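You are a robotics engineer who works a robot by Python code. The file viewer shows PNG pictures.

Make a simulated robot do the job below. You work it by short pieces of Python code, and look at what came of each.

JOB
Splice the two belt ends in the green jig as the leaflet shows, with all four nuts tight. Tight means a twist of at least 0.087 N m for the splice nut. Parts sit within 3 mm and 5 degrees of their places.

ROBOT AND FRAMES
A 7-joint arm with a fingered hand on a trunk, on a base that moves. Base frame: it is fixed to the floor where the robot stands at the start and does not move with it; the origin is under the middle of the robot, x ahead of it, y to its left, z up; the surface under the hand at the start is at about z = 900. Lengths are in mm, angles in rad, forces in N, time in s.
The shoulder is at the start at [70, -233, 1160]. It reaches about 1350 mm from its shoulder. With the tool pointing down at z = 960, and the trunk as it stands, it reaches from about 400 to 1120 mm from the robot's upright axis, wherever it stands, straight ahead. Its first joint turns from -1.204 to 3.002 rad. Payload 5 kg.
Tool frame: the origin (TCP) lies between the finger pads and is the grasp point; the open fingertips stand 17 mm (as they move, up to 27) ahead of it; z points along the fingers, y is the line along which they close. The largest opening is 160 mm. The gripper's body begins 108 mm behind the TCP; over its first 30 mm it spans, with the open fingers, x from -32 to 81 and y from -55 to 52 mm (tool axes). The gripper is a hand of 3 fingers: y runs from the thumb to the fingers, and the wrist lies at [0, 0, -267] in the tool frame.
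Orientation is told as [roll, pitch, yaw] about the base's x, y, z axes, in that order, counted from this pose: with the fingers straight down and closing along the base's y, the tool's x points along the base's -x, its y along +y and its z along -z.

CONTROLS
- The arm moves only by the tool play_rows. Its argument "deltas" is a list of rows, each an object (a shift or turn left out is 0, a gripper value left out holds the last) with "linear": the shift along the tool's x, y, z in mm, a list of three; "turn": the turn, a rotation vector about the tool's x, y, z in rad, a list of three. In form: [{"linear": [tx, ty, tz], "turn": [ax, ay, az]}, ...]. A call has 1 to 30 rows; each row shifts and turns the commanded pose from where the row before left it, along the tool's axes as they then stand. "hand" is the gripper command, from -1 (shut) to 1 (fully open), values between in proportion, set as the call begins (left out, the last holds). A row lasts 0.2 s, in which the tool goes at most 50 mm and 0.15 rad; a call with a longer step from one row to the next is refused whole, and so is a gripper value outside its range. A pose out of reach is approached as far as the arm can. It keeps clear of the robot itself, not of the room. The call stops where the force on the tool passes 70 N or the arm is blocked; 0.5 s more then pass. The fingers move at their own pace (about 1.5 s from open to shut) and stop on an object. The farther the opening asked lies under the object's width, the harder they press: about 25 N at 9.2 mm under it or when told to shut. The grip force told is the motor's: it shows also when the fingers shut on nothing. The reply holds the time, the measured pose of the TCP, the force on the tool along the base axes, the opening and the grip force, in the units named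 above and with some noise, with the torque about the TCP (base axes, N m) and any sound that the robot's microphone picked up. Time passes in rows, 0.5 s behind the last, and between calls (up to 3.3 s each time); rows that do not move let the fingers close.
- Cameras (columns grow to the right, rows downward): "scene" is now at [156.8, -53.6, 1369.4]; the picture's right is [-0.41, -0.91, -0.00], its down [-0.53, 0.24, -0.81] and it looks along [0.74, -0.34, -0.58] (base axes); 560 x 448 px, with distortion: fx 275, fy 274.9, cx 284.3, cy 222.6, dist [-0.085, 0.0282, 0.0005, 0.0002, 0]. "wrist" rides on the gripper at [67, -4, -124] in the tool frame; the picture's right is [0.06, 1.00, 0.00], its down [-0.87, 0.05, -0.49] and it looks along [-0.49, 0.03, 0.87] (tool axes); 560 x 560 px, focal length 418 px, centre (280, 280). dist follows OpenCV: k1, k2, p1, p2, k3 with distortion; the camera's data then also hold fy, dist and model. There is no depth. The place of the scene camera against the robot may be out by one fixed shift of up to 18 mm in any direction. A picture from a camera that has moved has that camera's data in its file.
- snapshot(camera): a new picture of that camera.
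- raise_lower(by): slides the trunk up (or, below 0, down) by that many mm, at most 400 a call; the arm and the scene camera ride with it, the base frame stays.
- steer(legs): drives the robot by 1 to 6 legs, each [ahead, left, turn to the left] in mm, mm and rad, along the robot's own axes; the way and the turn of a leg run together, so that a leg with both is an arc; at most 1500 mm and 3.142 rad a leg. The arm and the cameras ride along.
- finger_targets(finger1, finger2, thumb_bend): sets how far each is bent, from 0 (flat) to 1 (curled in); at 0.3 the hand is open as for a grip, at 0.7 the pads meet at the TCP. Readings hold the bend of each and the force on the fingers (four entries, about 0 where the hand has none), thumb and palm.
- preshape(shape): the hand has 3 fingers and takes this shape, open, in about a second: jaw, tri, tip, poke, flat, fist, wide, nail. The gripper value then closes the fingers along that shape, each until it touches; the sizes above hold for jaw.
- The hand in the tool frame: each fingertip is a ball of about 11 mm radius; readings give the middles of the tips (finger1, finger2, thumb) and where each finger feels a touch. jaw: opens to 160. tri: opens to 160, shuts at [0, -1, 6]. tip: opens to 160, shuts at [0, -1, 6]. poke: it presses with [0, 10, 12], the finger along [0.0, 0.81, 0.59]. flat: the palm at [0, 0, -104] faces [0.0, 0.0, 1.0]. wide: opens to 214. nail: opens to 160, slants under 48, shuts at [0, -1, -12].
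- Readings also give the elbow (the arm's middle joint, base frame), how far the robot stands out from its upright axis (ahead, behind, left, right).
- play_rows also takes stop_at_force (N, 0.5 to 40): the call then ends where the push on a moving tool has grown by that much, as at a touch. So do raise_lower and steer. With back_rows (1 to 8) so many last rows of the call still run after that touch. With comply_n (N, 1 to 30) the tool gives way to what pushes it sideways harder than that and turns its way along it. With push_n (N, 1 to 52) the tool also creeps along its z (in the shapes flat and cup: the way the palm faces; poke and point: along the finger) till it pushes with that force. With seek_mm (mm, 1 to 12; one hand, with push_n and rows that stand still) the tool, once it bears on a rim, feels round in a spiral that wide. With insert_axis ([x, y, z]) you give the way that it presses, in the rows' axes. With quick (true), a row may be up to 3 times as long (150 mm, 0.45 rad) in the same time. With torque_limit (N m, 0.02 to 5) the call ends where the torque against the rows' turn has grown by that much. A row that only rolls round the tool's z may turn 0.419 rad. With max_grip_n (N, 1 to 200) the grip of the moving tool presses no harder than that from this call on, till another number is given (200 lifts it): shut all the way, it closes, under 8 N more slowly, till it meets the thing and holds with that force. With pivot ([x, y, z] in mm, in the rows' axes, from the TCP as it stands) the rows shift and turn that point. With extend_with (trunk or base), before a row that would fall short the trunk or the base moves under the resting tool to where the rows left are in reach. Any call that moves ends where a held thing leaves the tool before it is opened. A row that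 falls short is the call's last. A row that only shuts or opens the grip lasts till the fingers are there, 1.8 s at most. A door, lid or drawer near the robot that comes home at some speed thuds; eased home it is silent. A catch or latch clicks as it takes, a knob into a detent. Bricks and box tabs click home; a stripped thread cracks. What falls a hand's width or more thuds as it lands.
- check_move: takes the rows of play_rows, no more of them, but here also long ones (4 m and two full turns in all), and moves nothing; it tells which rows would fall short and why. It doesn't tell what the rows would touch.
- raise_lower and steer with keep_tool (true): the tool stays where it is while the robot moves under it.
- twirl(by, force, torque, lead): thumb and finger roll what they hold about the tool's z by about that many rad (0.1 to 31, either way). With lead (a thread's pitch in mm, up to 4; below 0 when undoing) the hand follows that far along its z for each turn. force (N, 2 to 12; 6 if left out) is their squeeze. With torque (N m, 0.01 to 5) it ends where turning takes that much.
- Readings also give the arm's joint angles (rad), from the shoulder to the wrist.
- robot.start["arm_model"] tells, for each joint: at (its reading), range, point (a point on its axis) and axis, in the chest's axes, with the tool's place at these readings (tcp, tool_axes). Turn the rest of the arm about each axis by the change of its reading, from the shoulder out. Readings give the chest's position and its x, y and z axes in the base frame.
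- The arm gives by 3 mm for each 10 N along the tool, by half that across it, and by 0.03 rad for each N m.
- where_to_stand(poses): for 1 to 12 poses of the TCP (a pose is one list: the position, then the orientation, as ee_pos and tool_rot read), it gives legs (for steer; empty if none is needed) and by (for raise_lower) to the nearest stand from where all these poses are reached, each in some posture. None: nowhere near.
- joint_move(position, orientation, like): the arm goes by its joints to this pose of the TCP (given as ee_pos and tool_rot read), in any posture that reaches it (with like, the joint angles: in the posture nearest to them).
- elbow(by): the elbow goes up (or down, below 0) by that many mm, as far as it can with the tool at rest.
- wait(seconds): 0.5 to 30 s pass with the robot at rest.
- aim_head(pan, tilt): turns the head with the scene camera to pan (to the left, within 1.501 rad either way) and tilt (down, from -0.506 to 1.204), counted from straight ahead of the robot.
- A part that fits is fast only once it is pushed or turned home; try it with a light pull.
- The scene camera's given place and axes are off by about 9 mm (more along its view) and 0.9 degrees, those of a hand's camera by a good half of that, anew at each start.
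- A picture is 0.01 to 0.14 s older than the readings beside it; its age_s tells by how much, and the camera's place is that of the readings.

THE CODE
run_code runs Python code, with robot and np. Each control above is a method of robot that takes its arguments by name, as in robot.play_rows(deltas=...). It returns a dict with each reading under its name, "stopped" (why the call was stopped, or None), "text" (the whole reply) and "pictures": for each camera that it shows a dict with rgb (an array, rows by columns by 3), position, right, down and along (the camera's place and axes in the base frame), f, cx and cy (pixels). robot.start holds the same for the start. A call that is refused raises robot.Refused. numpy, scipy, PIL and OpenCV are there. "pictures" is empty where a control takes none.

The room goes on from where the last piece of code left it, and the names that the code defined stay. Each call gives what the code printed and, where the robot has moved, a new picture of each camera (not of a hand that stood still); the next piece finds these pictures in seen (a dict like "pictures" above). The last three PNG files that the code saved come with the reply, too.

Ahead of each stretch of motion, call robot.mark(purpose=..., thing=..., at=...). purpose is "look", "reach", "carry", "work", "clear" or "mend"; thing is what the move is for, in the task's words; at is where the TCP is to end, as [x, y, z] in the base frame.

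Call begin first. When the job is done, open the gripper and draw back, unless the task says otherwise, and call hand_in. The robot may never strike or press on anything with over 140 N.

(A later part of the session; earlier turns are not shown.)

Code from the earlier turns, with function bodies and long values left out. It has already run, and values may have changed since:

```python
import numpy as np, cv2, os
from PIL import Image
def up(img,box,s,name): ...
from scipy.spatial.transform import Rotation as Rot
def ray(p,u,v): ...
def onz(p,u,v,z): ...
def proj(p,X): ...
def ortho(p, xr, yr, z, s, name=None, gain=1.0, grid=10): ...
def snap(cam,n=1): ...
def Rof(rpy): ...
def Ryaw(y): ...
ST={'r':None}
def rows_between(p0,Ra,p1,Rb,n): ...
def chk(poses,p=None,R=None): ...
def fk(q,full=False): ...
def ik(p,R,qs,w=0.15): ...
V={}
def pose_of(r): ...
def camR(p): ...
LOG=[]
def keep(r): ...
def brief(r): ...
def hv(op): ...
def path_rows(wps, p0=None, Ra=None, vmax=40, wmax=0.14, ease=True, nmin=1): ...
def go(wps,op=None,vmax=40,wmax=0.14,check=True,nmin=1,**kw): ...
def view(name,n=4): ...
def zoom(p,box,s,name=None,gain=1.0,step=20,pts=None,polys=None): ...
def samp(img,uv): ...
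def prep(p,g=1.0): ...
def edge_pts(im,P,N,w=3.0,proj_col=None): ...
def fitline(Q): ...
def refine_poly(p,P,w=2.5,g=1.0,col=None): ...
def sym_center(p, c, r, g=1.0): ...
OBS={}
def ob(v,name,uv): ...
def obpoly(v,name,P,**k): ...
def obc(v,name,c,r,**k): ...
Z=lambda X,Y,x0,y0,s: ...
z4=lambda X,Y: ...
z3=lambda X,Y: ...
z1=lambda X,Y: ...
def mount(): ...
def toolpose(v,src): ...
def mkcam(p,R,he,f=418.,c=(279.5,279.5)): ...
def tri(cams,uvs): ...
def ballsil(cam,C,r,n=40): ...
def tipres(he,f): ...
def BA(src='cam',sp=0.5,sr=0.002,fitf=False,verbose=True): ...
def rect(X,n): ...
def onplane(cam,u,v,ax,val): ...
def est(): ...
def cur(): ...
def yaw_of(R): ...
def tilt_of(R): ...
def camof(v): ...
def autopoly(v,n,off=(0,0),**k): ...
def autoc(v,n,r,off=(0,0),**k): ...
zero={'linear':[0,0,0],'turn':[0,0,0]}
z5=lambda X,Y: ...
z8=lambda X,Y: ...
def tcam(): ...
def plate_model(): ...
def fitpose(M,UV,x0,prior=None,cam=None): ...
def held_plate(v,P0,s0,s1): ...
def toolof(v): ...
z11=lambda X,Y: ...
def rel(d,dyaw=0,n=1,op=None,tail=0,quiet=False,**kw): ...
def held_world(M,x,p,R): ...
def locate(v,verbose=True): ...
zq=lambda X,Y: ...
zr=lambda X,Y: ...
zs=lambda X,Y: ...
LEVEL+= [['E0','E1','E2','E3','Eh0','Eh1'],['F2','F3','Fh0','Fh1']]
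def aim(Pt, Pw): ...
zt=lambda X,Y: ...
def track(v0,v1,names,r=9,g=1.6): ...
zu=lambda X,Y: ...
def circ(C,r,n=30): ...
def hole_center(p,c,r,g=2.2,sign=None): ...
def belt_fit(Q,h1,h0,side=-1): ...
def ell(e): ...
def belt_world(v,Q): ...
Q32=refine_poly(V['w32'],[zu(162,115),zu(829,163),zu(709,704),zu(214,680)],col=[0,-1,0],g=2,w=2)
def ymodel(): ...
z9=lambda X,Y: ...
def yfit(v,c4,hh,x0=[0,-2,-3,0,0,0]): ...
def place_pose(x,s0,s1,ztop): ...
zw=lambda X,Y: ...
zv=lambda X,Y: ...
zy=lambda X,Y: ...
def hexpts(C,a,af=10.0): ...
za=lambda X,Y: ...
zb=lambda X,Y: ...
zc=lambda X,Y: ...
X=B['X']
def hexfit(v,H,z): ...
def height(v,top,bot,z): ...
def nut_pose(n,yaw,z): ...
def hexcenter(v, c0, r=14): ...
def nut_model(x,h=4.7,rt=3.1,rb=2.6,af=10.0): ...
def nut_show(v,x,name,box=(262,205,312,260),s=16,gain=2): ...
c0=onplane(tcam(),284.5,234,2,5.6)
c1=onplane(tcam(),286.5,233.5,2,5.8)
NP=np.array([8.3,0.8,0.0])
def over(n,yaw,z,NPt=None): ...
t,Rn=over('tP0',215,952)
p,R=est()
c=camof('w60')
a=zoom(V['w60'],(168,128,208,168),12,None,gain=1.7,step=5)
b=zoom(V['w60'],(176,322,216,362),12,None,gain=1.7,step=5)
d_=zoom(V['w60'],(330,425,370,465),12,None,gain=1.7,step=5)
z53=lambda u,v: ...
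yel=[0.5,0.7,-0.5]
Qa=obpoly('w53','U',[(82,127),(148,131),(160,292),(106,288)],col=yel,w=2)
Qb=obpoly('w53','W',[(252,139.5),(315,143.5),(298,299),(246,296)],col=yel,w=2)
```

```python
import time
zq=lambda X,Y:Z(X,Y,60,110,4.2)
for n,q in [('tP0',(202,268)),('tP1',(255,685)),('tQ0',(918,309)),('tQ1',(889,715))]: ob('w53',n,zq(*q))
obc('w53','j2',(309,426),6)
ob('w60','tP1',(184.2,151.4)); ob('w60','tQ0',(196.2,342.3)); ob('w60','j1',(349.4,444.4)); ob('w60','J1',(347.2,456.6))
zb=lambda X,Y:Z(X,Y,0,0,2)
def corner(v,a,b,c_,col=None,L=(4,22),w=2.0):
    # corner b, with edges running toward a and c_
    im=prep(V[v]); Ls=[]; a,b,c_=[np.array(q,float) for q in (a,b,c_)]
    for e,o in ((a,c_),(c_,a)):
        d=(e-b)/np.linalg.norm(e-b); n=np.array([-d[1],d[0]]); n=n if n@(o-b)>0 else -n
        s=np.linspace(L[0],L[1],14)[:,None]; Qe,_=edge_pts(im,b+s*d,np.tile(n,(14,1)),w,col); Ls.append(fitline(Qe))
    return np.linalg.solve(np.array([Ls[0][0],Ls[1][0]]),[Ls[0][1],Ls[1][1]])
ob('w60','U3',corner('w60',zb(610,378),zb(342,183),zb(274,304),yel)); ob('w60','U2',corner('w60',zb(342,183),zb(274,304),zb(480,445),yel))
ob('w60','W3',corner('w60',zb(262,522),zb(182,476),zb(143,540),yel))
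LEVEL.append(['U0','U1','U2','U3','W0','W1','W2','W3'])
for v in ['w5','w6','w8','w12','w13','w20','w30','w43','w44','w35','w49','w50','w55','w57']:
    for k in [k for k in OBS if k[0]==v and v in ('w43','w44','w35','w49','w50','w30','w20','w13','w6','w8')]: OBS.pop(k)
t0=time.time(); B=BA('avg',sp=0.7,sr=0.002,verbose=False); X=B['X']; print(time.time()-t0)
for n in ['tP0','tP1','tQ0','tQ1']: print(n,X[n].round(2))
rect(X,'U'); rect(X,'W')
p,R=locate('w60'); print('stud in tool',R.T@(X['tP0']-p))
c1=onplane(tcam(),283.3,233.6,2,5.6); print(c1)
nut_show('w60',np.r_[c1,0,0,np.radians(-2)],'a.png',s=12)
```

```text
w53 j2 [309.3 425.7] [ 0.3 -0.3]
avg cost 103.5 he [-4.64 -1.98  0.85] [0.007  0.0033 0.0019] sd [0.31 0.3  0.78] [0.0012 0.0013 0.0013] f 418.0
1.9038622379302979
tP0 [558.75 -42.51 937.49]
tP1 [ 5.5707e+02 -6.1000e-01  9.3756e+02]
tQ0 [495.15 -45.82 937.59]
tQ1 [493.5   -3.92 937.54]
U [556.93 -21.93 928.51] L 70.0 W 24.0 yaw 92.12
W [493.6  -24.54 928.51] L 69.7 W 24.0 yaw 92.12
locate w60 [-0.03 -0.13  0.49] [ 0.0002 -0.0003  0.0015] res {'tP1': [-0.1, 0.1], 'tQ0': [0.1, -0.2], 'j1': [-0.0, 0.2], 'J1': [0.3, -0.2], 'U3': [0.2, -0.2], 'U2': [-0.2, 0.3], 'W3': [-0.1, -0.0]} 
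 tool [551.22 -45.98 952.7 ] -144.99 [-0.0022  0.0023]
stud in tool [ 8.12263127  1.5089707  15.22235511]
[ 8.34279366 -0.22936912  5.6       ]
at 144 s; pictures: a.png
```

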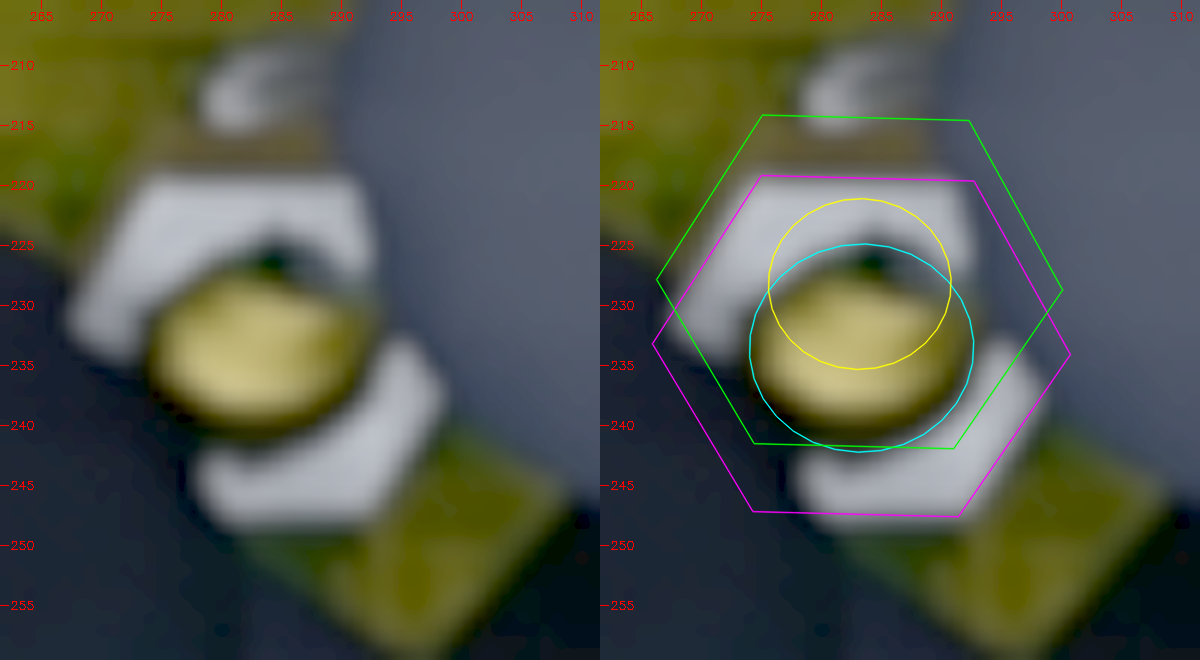

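```python
ims=[zoom(V['w53'],(45,195,85,230),10,None,gain=2.6,step=5),zoom(V['w53'],(318,208,358,243),10,None,gain=2.6,step=5),zoom(V['w60'],(268,92,308,127),10,None,gain=2.6,step=5)]
ims2=[zoom(V['w54'],(262,365,302,400),10,None,gain=2.6,step=5),zoom(V['w54'],(250,505,290,540),10,None,gain=2.6,step=5),zoom(V['w39'],(238,398,278,433),10,None,gain=2.6,step=5)]
Image.fromarray(np.vstack([np.hstack(ims),np.hstack(ims2)])).save('a.png')
zoom(V['w54'],(85,470,290,560),6,'b.png',gain=1.8,step=10)
zoom(V['w39'],(225,345,505,460),4.4,'c.png',gain=2.2,step=10)
```

```text
at 144 s; pictures: a.png, b.png, c.png
```

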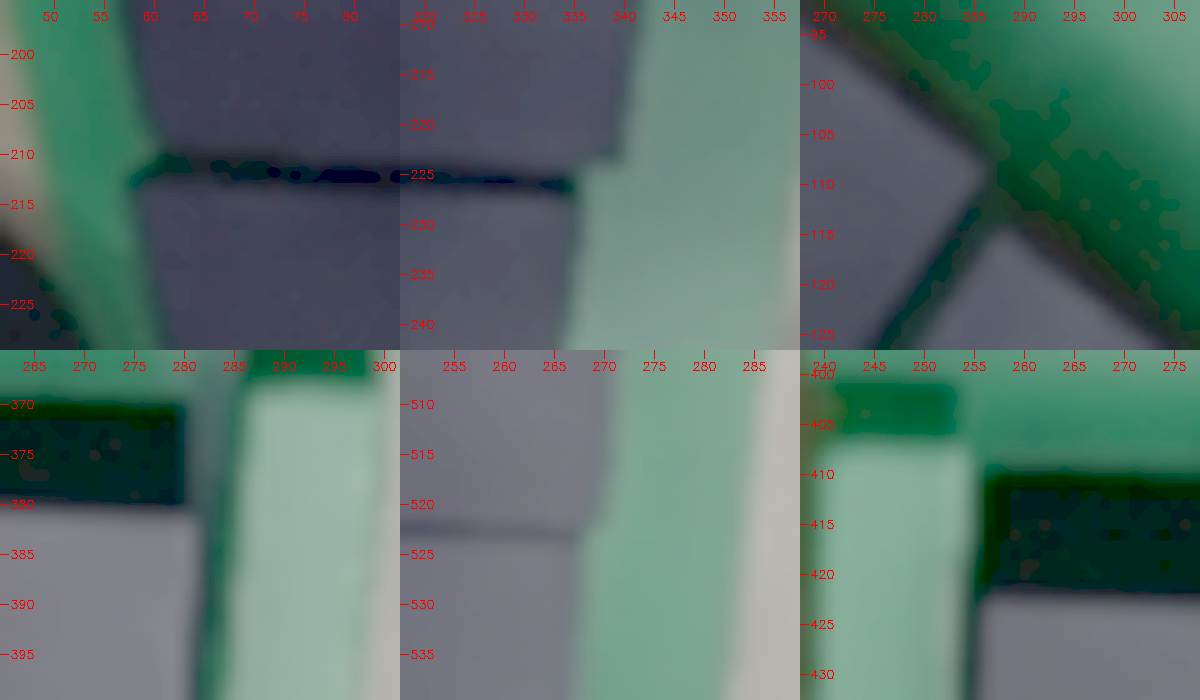

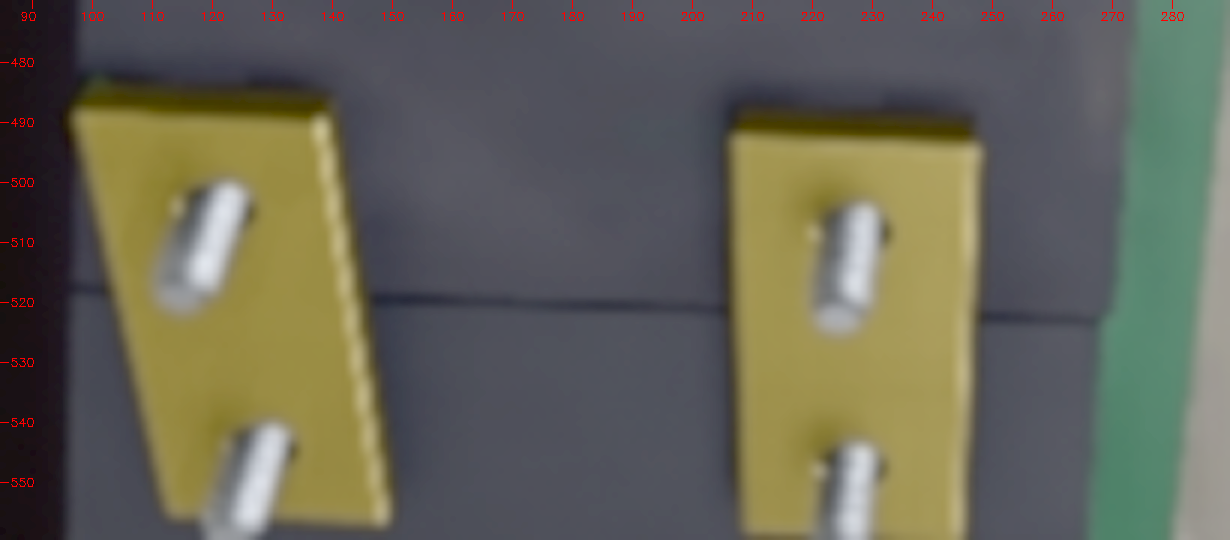

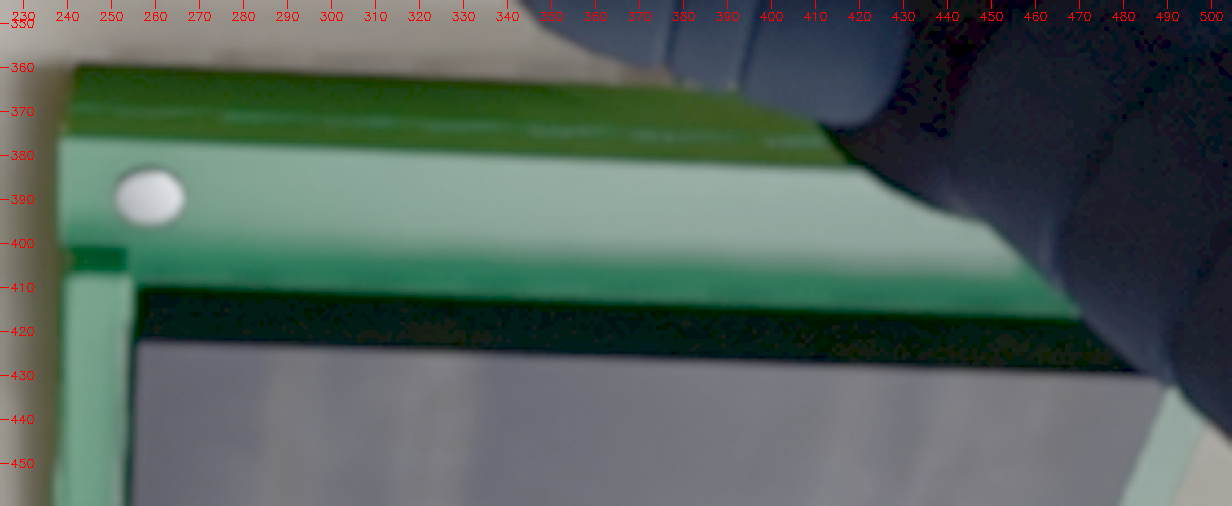

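```python
zq=lambda X,Y:Z(X,Y,85,470,6)
for n,q in [('U0',(72,112)),('U1',(333,115)),('W0',(729,133)),('W1',(983,145)),('U3',(167,519)),('U2',(392,526)),('tP0',(180,298)),('tQ0',(838,320))]: ob('w54',n,zq(*q))
# belt 1 in the jig (G), belt 2 in the jig (H)
for v,n,q in [('w38','G3',(137,105.8)),('w38','G2',(428.7,126)),('w38','H0',(133.2,108.7)),('w38','H1',(424,129.6)),
              ('w53','G3',(60.3,209.7)),('w53','H0',(57.6,213.2)),('w53','G2',(339.8,224)),('w53','H1',(335.4,227.3)),
              ('w60','H0',(286.7,108.5)),('w60','G3',(288.3,113.5)),('w60','G1',(336,446.6)),
              ('w54','G1',(281.5,380.5)),('w54','G2',(270,522)),('w54','H1',(267.7,523.5)),
              ('w39','G0',(255.3,421.7)),('w39','j0',(258.7,389.6)),('w39','J0',(237.7,376))]: ob(v,n,q)
for i in range(4): ob('w32','G%d'%i,Q32[i])
B=BA('avg',sp=0.7,sr=0.002,verbose=False); X=B['X']
for n in ['G0','G1','G2','G3','H0','H1','U0','W0','J0','J1','tP0']: print(n,X[n].round(2))
print('belt thick',height('w54',(281.5,380.5),(280.3,370),X['G1'][2]),height('w39',(255.3,421.7),(256.2,410),X['G0'][2]))
print('plate thick',height('w54',zq(729,133),zq(737,108),X['W0'][2]),height('w54',zq(72,112),zq(92,80),X['W0'][2]))
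print('rail',height('w54',(286,368.7),(286.5,362.5),918),height('w39',(253.5,406.7),(253.5,400.8),918))
```

```text
avg cost 133.2 he [-4.58 -2.    0.78] [0.007  0.0033 0.0019] sd [0.3  0.3  0.78] [0.0011 0.0013 0.0012] f 418.0
G0 [ 592.03 -139.71  923.49]
G1 [ 471.89 -145.65  923.84]
G2 [466.53 -27.   924.09]
G3 [585.71 -20.62 923.35]
H0 [586.75 -19.28 924.19]
H1 [467.98 -25.39 924.25]
U0 [570.72 -56.59 928.21]
W0 [507.   -59.12 928.15]
J0 [ 602.65 -160.4   914.04]
J1 [ 462.74 -165.88  913.96]
tP0 [558.82 -42.55 937.43]
belt thick (np.float64(7.9), np.float64(1.1)) (np.float64(7.75), np.float64(0.2))
plate thick (np.float64(2.75), np.float64(0.6)) (np.float64(3.7), np.float64(1.0))
rail (np.float64(4.8500000000000005), np.float64(0.7)) (np.float64(4.05), np.float64(0.4))
at 144 s; pictures: none, as the robot has not moved
```

```python
p,R=locate('w60'); s=R.T@(X['tP0']-p); print(s)
r=keep(robot.play_rows(deltas=[{'linear':[float(s[0]-c1[0]),float(s[1]-c1[1])*0.85,3.0]}])); brief(r)
view('w61',16)
track('w60','w61',['tP1','j1','U2','U3','W3'],r=7)
p,R=locate('w61'); s=R.T@(X['tP0']-p); print('stud in tool',s)
c=B['cams']['w61']
a=zoom(V['w61'],(262,200,312,255),12,None,gain=2,step=5); b=zoom(V['w61'],(262,200,312,255),12,None,gain=2,step=5,polys=[proj(c,circ(X['tP0'],2.2))]+[proj(tcam(),P) for P in nut_model(np.r_[c1,0,0,0])[:2]])
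Image.fromarray(np.hstack([a,b])).save('a.png')
```

```text
locate w60 [-0.03  0.02  0.4 ] [-0.001   0.0007  0.0009] res {'tP1': [0.1, 0.3], 'tQ0': [0.6, -0.0], 'j1': [0.3, 0.1], 'J1': [0.6, -0.4], 'U3': [0.5, -0.5], 'U2': [-0.2, 0.2], 'W3': [0.0, -0.1], 'H0': [-0.1, -0.0], 'G3': [-0.7, -0.2], 'G1': [-1.5, 0.7]} 
 tool [551.22 -45.83 952.61] -145.03 [-0.0018  0.0008]
[ 8.09444707  1.69175405 15.1743826 ]
{'time': 144.8, 'stopped': None, 'ee_pos': [552.2, -48.8, 949.0], 'tool_rot': [-0.003, 0.001, -2.533], 'force': [0.2, 0.2, -0.2], 'ft_torque': [0.0, -0.03, -0.05], 'opening': 0.7, 'gripper_force': 7.2}
track {'tP1': [0.5, -0.5, 0.68], 'j1': [0.5, 0.9, 0.11], 'U2': [0.7, -0.0, 0.04], 'U3': [1.1, 0.0, 0.05], 'W3': [0.4, 0.2, 0.05]}
locate w61 [-0.13  0.13 -0.1 ] [ 0.0012 -0.0011  0.0004] res {'tP1': [0.2, 0.8], 'j1': [0.1, -0.2], 'U2': [-0.4, 0.2], 'U3': [0.0, -0.5], 'W3': [0.1, -0.3]} 
 tool [552.08 -47.73 949.44] -145.16 [-0.0036  0.0029]
stud in tool [ 8.460569   -0.35980075 12.02723988]
at 145 s; pictures: scene, wrist, a.png
```

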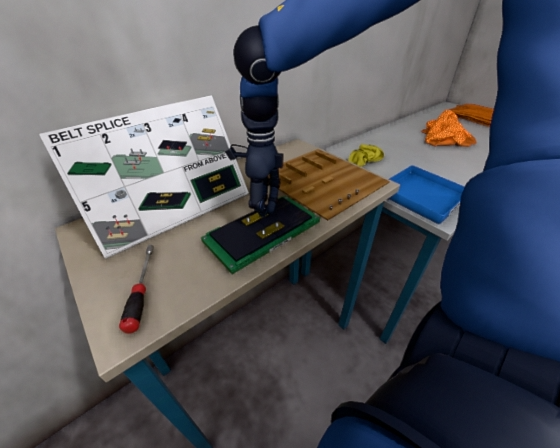

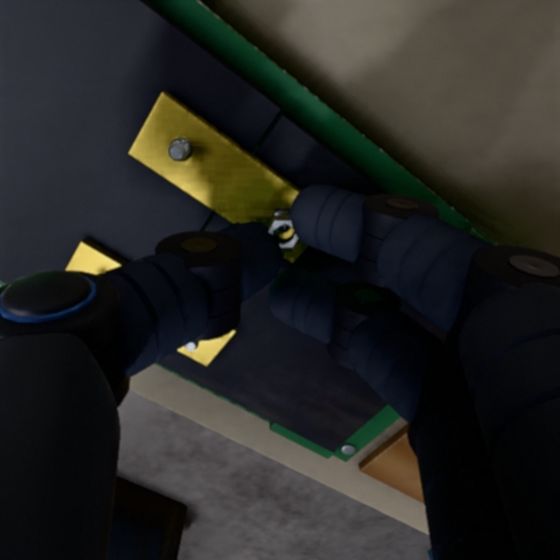

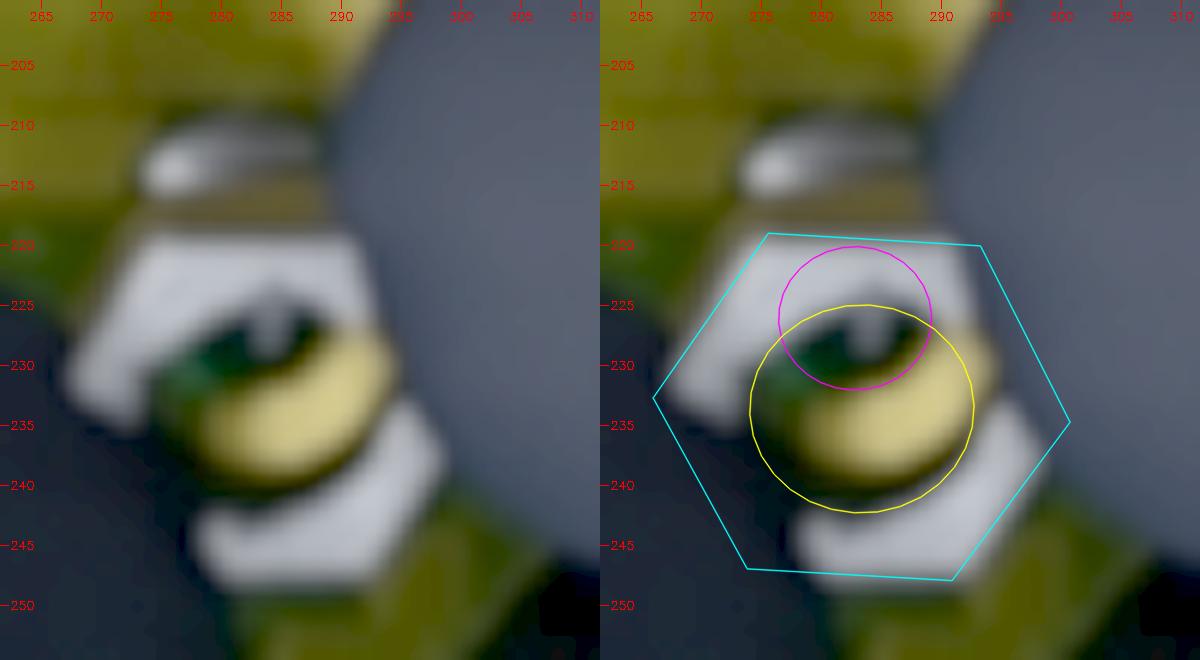

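```python
r=keep(robot.play_rows(deltas=[{'linear':[0.05,-0.3,0.8]}]+[{'linear':[0,0,0.5]}]*2)); brief(r)
r=keep(robot.play_rows(deltas=[zero]*6,push_n=1.5)); print(r['text'])
view('w62',16)
track('w60','w62',['tP1','j1','U2','U3','W3'],r=7)
p,R=locate('w62'); s=R.T@(X['tP0']-p); print('stud in tool',s)
c=B['cams']['w62']
a=zoom(V['w62'],(262,200,312,255),12,None,gain=2,step=5); b=zoom(V['w62'],(262,200,312,255),12,None,gain=2,step=5,polys=[proj(c,circ(X['tP0'],2.2))]+[proj(tcam(),P) for P in nut_model(np.r_[c1,0,0,0])[:2]])
Image.fromarray(np.hstack([a,b])).save('a.png')
```

```text
{'time': 145.8, 'stopped': None, 'ee_pos': [552.3, -47.2, 948.2], 'tool_rot': [-0.003, 0.001, -2.533], 'force': [0.1, -0.1, 1.4], 'ft_torque': [-0.05, -0.02, 0.01], 'opening': 0.7, 'gripper_force': 6.5}
time: 147.2
ee_pos: [552.8, -47.4, 948.1]
tool_rot: [-0.003, 0.001, -2.533]
force: [-0.6, 1.1, 1.0]
mean force: [-0.03, 0.3, 1.05]
ft_torque: [0.06, 0.0, 0.04]
opening: 0.5
gripper_force: 6.9
shape: tip
bend: [0.7, 0.72, 0.7]
finger forces: [5.4, 0.0, 0.0, 0.0, 6.6, 0.0]
fingertips: [[14.7, 11.7, 5.9], [-14.8, 6.6, 5.2], [0.1, -12.5, 4.7]]
touch: [[11.3, 5.1, 6.1], -, [4.9, -6.4, 8.0]]
joint angles: [-0.476, 2.375, 0.386, 2.175, -0.956, 0.428, -2.655]
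elbow: [234.8, -271.8, 1507.2]
joints allow a turn about the tool's z of: [5.585, -0.349]
trunk travel left (down, up): [-548.0, 392.0]
robot x, y, heading: [-61.3, 343.5, -0.001]
stands out: [687.0, 280.0, 280.0, 720.0]
chest position: [-55.6, 335.1, 1157.9]
chest axes: [[1.0, 0.0016, -0.0031], [-0.0016, 1.0, 0.0046], [0.0031, -0.0046, 1.0]]
head pan, tilt: [-0.681, 0.682]
track {'tP1': [-0.4, -2.3, 0.51], 'j1': [0.2, -0.6, 0.1], 'U2': [-0.5, -2.3, 0.05], 'U3': [-0.4, -2.4, 0.07], 'W3': [-0.7, -1.6, 0.04]}
locate w62 [-0.46 -0.52  0.09] [ 0.0004 -0.0005 -0.    ] res {'tP1': [-0.1, 0.4], 'j1': [-0.0, -0.1], 'U2': [-0.3, 0.4], 'U3': [0.3, -0.5], 'W3': [0.1, -0.2]} 
 tool [551.94 -46.78 947.98] -145.14 [-0.0037  0.0028]
stud in tool [ 8.03597205  0.49505686 10.56126769]
at 147 s; pictures: scene, wrist, a.png
```

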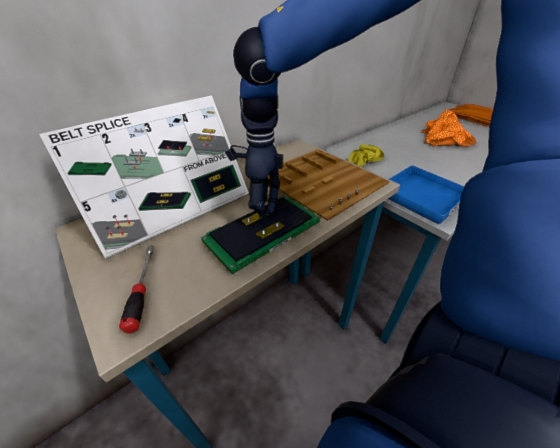

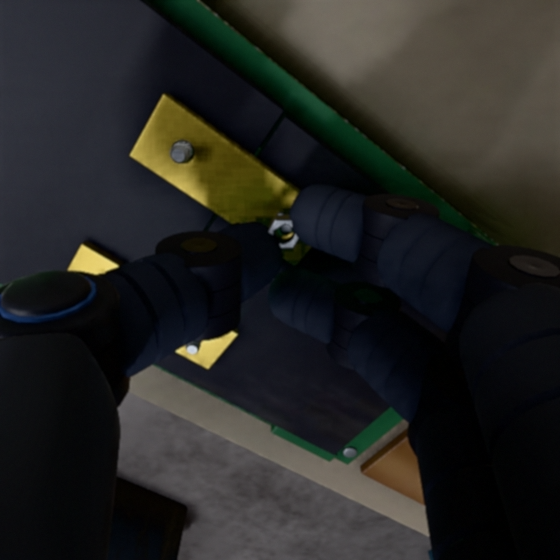

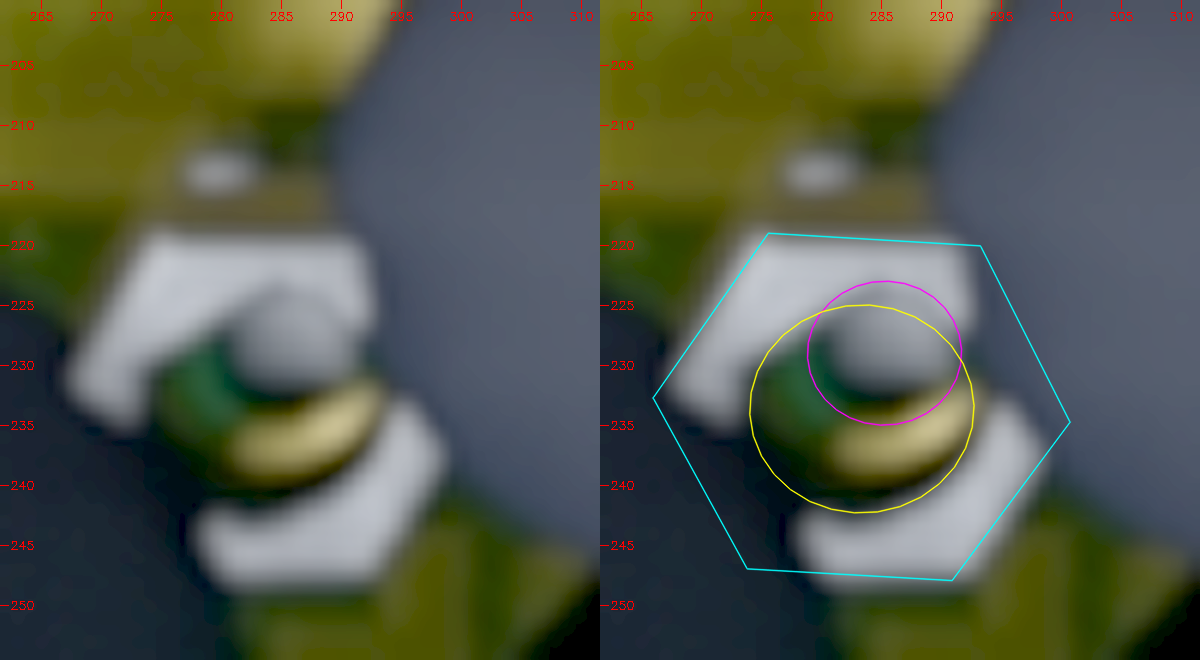

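```python
robot.mark(purpose='work',thing='first nut',at=[552,-47,948])
r=keep(robot.play_rows(deltas=[{'linear':[0.0,0.55,-0.15]}])); print(r['text'])
view('w63',16)
track('w60','w63',['tP1','j1','U2','U3','W3'],r=7)
p,R=locate('w63'); s=R.T@(X['tP0']-p); print('stud in tool',s)
c=B['cams']['w63']
a=zoom(V['w63'],(262,200,312,255),12,None,gain=2,step=5); b=zoom(V['w63'],(262,200,312,255),12,None,gain=2,step=5,polys=[proj(c,circ(X['tP0'],2.2))]+[proj(tcam(),P) for P in nut_model(np.r_[c1,0,0,0])[:3]])
Image.fromarray(np.hstack([a,b])).save('a.png')
```

```text
time: 147.5
ee_pos: [552.8, -47.4, 948.0]
tool_rot: [-0.003, 0.001, -2.533]
force: [-0.3, 0.2, 1.4]
ft_torque: [0.04, -0.03, 0.01]
opening: 0.5
gripper_force: 7.1
shape: tip
bend: [0.7, 0.72, 0.7]
finger forces: [5.4, 0.0, 0.0, 0.1, 6.7, 0.0]
fingertips: [[14.7, 11.7, 5.9], [-14.8, 6.6, 5.2], [0.1, -12.5, 4.7]]
touch: [[10.3, 5.1, 4.8], -, [4.5, -6.3, 7.9]]
joint angles: [-0.476, 2.375, 0.386, 2.175, -0.956, 0.428, -2.655]
elbow: [234.8, -271.8, 1507.2]
joints allow a turn about the tool's z of: [5.585, -0.349]
trunk travel left (down, up): [-548.0, 392.0]
robot x, y, heading: [-61.3, 343.5, -0.001]
stands out: [687.0, 280.0, 280.0, 720.0]
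chest position: [-55.6, 335.1, 1157.9]
chest axes: [[1.0, 0.0016, -0.0031], [-0.0016, 1.0, 0.0046], [0.0032, -0.0046, 1.0]]
head pan, tilt: [-0.681, 0.682]
track {'tP1': [-0.5, -2.4, 0.56], 'j1': [0.1, -0.7, 0.09], 'U2': [-0.6, -2.2, 0.04], 'U3': [-0.5, -2.3, 0.07], 'W3': [-0.8, -1.6, 0.04]}
locate w63 [-0.42 -0.55  0.12] [ 0.0004 -0.0005 -0.0001] res {'tP1': [-0.0, 0.4], 'j1': [-0.0, -0.1], 'U2': [-0.4, 0.4], 'U3': [0.3, -0.5], 'W3': [0.1, -0.2]} 
 tool [551.93 -46.81 947.91] -145.15 [-0.0037  0.0027]
stud in tool [ 8.06732988  0.47710896 10.49810933]
at 148 s; pictures: scene, wrist, a.png
```

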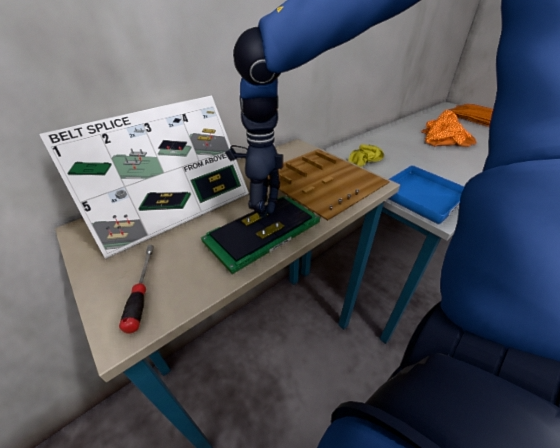

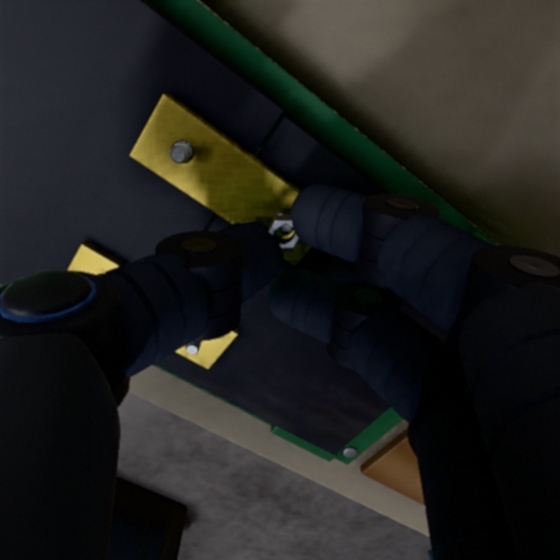

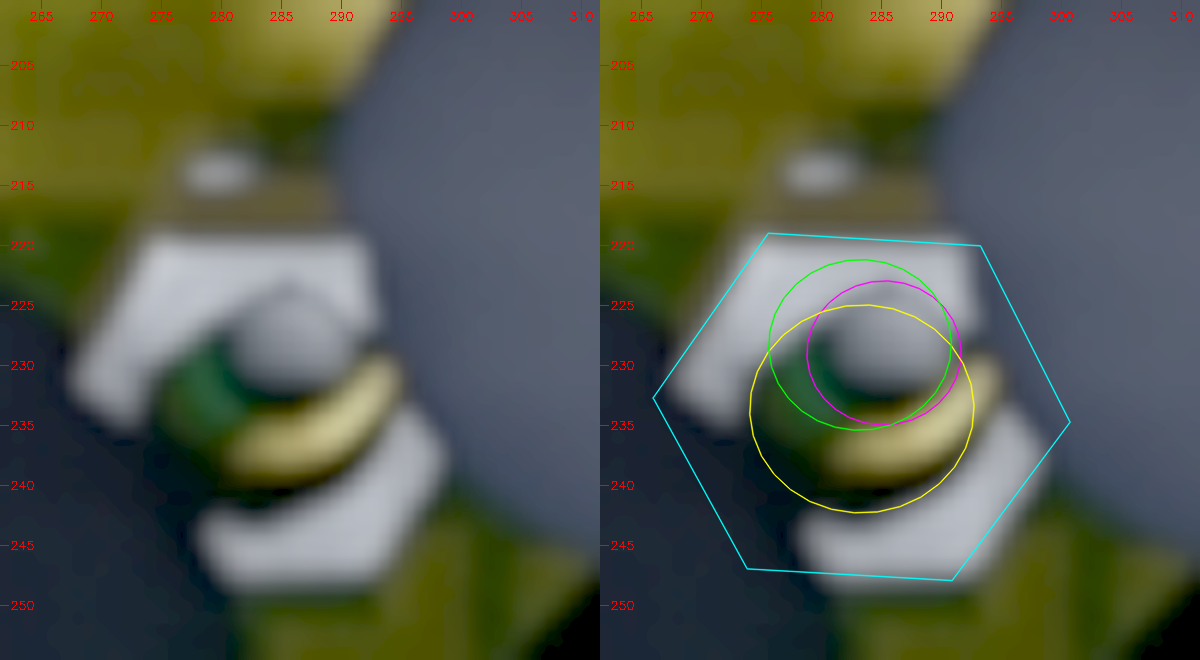

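```python
v=view('w64',8)
zoom(v,(0,0,560,560),2,'a.png',gain=1.5,step=40)
zoom(v,(240,190,330,290),10,'b.png',gain=2,step=10)
s=snap('scene',8)
print(proj(s,np.array([X['tP0']])) if 'dist' in s else s.keys())
u=proj(s,np.array([X['tP0']]))[0].astype(int)
zoom(s,(u[0]-60,u[1]-50,u[0]+60,u[1]+40),8,'c.png',gain=1.5,step=10)
```

```text
[[261.21371869 210.16314596]]
at 148 s; pictures: a.png, b.png, c.png
```

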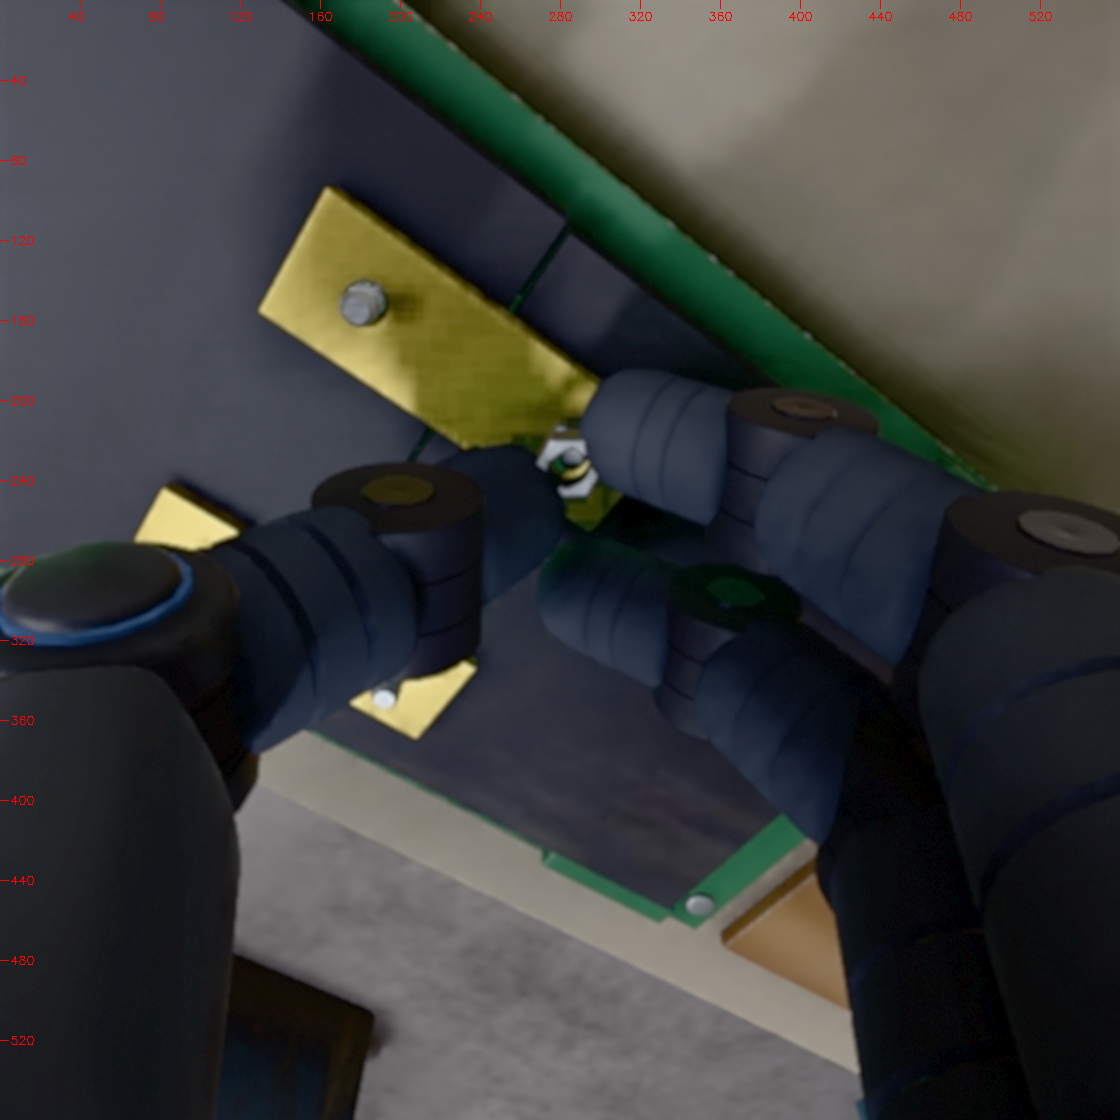

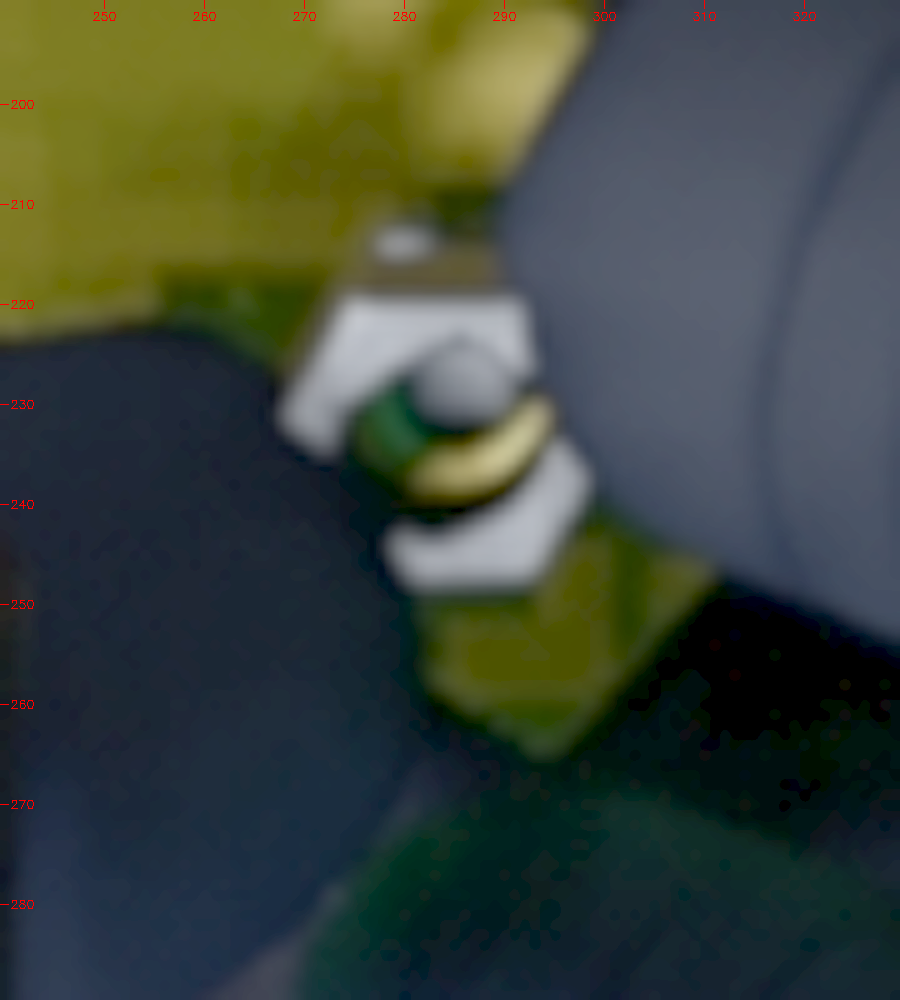

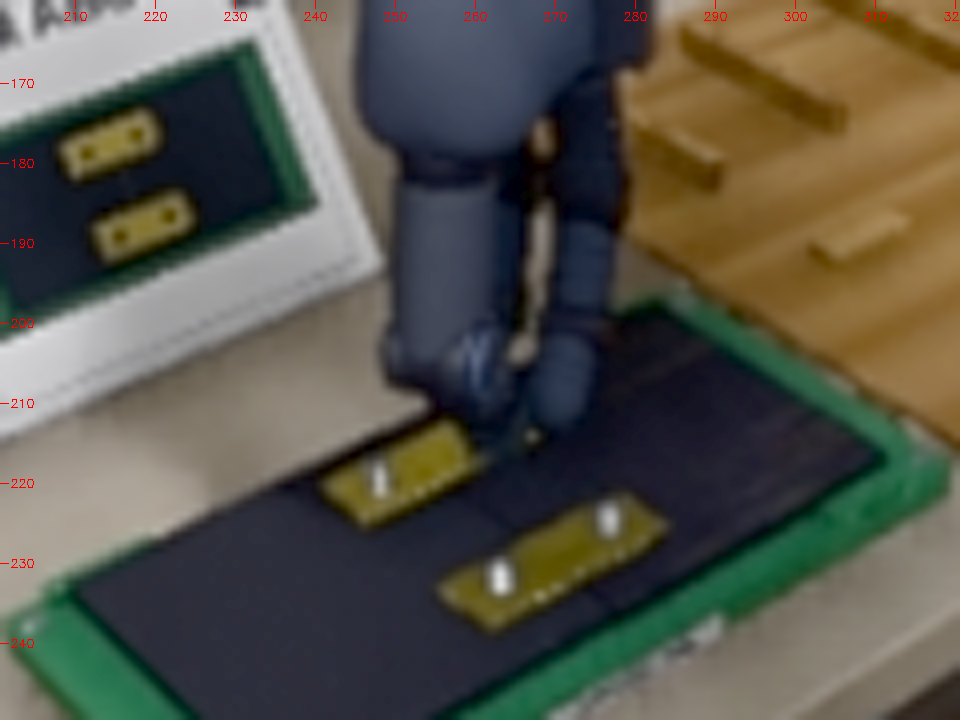

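```python
track('w60','w64',['tP1','j1','U2','U3','W3'])
p,R=locate('w64')
print('stud in tool',(R.T@(X['tP0']-p)).round(2))
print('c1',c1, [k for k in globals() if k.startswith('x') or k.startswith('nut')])
st=R.T@(X['tP0']-p)
a=zoom(V['w64'],(262,205,312,260),16,None,gain=2,step=5)
polys=[proj(tcam(),np.array(circ([c1[0],c1[1],5.6],3.1))),proj(tcam(),np.array(circ([c1[0],c1[1],10.3],3.0))),proj(tcam(),np.array(circ(st,3.0)))]
b=zoom(V['w64'],(262,205,312,260),16,None,gain=2,step=5,polys=polys)
Image.fromarray(np.hstack([a,b])).save('a.png')
zoom(V['w64'],(160,130,205,175),18,'b.png',gain=1.5,step=5)
for l in LOG:
    if l.get('shape')=='nail' and l.get('gripper_force',0)>3: print(l['time'],l['opening'],l['gripper_force'],l['fingertips'],l['touch'],l['finger forces'])
```

```text
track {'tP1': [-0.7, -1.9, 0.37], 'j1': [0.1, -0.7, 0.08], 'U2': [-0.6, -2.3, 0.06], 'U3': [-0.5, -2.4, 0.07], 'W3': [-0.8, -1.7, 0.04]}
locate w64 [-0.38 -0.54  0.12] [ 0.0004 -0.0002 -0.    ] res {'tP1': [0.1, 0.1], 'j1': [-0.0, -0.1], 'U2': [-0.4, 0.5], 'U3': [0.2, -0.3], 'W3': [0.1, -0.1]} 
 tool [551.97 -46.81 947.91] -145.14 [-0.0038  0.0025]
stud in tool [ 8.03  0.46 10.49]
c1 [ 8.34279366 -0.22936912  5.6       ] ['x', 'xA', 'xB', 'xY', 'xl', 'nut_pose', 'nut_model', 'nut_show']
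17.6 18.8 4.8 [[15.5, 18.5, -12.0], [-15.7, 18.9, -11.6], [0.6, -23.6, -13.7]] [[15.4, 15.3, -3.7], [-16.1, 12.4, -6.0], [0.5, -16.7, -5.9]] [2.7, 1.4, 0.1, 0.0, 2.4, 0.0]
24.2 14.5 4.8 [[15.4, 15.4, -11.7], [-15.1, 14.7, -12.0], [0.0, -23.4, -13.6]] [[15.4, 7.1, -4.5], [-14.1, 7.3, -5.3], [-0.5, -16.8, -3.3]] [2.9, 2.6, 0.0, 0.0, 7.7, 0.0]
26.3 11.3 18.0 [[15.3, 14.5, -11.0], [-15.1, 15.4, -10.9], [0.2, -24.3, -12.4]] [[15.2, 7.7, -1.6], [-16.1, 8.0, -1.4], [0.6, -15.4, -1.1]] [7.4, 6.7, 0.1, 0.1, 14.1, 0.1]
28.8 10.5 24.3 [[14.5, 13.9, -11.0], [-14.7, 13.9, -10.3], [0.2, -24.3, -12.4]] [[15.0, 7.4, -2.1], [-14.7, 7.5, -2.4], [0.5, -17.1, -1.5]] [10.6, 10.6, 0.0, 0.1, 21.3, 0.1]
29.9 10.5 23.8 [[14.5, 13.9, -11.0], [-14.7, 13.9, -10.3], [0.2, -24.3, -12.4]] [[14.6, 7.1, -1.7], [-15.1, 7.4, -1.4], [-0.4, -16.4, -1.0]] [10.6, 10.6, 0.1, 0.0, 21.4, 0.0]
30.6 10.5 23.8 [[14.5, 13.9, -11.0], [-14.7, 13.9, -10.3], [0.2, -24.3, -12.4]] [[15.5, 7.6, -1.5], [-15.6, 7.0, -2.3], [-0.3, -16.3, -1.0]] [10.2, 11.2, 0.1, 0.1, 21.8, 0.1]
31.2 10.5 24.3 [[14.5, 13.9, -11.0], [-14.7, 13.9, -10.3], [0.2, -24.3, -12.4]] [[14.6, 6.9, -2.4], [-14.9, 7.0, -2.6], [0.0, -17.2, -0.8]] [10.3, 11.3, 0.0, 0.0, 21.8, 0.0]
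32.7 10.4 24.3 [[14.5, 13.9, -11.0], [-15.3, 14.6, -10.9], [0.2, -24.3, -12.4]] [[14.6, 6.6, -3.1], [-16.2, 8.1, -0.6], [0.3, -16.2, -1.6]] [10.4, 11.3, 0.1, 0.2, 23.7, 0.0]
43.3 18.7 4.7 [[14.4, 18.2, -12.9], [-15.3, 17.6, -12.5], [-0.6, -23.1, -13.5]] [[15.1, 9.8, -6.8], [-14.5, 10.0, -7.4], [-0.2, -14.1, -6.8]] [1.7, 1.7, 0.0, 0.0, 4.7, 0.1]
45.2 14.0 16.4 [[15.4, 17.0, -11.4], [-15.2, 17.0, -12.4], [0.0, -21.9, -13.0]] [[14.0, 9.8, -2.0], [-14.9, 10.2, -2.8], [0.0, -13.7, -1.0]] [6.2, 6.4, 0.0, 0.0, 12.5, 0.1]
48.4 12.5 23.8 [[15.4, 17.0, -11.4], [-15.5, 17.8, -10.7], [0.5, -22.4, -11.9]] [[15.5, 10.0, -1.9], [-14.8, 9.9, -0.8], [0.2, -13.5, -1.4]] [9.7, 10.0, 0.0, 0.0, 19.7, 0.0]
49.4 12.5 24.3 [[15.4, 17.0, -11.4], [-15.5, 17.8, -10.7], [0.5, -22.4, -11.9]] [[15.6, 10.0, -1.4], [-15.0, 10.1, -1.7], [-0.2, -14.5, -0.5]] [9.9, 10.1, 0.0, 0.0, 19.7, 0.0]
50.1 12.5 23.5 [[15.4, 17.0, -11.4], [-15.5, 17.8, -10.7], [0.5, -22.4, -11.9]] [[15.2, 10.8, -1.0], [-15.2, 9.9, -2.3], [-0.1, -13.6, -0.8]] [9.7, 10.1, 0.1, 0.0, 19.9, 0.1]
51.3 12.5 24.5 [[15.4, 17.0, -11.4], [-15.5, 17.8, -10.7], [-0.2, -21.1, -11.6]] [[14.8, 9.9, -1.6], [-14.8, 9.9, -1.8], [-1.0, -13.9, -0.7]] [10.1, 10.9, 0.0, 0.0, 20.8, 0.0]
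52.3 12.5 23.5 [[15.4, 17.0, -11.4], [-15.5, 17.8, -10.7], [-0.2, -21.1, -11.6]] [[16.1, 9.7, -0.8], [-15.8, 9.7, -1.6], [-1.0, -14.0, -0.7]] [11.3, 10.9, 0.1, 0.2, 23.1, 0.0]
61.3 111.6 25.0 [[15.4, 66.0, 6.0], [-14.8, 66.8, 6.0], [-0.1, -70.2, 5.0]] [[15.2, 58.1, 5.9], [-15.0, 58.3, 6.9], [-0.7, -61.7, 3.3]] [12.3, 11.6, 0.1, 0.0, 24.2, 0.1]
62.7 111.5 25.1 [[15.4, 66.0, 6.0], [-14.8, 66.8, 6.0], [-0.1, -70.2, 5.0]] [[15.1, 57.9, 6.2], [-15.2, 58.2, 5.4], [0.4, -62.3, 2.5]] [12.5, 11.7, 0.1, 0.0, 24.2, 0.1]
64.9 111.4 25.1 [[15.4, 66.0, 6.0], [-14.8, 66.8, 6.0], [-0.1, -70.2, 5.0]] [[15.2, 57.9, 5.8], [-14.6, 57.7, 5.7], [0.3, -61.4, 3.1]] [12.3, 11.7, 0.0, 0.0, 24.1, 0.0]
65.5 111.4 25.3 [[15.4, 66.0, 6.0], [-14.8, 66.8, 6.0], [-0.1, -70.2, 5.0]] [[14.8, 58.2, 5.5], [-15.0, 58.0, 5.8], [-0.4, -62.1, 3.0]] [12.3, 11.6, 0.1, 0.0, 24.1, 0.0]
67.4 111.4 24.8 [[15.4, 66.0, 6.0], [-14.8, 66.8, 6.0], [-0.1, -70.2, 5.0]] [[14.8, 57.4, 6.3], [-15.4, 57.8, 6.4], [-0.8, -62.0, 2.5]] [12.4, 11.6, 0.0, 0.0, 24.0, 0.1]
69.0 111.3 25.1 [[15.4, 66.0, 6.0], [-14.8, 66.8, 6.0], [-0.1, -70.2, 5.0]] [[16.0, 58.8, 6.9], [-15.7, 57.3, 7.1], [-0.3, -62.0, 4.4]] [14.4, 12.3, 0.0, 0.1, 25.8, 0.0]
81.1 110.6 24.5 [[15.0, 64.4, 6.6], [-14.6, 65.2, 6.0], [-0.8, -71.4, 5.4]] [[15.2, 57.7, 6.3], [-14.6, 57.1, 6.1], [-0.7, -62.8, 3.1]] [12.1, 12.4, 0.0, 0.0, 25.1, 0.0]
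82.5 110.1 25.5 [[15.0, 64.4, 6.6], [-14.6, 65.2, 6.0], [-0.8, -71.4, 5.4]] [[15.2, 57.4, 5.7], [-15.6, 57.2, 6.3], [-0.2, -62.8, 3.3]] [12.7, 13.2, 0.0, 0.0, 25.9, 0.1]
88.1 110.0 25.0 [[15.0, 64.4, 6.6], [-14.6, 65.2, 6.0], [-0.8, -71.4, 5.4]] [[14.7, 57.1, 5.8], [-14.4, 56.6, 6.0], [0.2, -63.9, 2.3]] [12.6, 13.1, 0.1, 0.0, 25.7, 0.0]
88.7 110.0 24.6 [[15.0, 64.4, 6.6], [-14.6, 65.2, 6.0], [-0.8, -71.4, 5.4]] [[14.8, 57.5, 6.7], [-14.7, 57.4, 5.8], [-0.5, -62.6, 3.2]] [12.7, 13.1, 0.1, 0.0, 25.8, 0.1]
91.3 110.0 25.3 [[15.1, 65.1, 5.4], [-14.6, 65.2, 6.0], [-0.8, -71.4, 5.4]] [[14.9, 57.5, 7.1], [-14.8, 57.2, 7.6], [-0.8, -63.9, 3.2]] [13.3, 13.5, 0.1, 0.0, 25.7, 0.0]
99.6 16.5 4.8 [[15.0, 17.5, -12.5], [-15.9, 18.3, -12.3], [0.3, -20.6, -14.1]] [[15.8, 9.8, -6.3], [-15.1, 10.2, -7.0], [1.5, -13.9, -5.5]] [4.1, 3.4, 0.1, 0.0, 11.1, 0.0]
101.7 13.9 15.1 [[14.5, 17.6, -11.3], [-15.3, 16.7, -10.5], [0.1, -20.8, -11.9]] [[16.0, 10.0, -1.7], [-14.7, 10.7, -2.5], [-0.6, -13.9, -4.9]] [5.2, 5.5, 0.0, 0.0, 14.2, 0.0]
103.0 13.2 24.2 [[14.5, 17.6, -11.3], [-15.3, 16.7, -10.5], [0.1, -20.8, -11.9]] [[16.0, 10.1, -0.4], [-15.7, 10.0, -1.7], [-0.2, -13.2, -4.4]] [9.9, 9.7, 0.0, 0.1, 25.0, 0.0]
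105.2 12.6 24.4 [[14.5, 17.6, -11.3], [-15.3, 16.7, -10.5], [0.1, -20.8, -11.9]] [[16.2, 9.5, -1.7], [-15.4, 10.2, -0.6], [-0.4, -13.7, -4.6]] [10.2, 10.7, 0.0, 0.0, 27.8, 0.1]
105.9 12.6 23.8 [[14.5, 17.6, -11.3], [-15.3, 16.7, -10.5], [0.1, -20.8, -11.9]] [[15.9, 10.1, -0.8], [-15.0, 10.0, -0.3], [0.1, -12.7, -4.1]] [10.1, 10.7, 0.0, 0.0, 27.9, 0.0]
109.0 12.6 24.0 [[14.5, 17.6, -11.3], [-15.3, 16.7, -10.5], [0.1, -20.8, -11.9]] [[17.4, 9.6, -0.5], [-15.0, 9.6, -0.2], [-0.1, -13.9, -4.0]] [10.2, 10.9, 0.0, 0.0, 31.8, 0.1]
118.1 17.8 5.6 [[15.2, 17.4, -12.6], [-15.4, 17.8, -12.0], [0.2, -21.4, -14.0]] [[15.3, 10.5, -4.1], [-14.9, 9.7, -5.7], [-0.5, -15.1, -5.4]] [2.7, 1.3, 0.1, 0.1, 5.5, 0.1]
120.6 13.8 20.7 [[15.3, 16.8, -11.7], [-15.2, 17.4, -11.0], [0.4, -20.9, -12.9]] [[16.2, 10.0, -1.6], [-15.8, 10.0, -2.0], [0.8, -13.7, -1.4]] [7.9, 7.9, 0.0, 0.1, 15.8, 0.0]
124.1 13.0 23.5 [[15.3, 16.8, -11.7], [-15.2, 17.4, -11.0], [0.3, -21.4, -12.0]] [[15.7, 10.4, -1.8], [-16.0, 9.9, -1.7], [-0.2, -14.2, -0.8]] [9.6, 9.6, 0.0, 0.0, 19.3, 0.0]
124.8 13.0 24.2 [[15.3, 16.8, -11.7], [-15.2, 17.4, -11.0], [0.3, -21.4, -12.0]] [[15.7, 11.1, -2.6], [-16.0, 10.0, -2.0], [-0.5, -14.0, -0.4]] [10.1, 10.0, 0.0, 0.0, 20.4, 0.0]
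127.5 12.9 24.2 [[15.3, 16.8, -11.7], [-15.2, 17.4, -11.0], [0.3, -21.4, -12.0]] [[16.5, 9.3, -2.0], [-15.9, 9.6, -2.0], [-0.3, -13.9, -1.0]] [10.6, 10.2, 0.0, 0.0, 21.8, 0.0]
at 148 s; pictures: a.png, b.png
```

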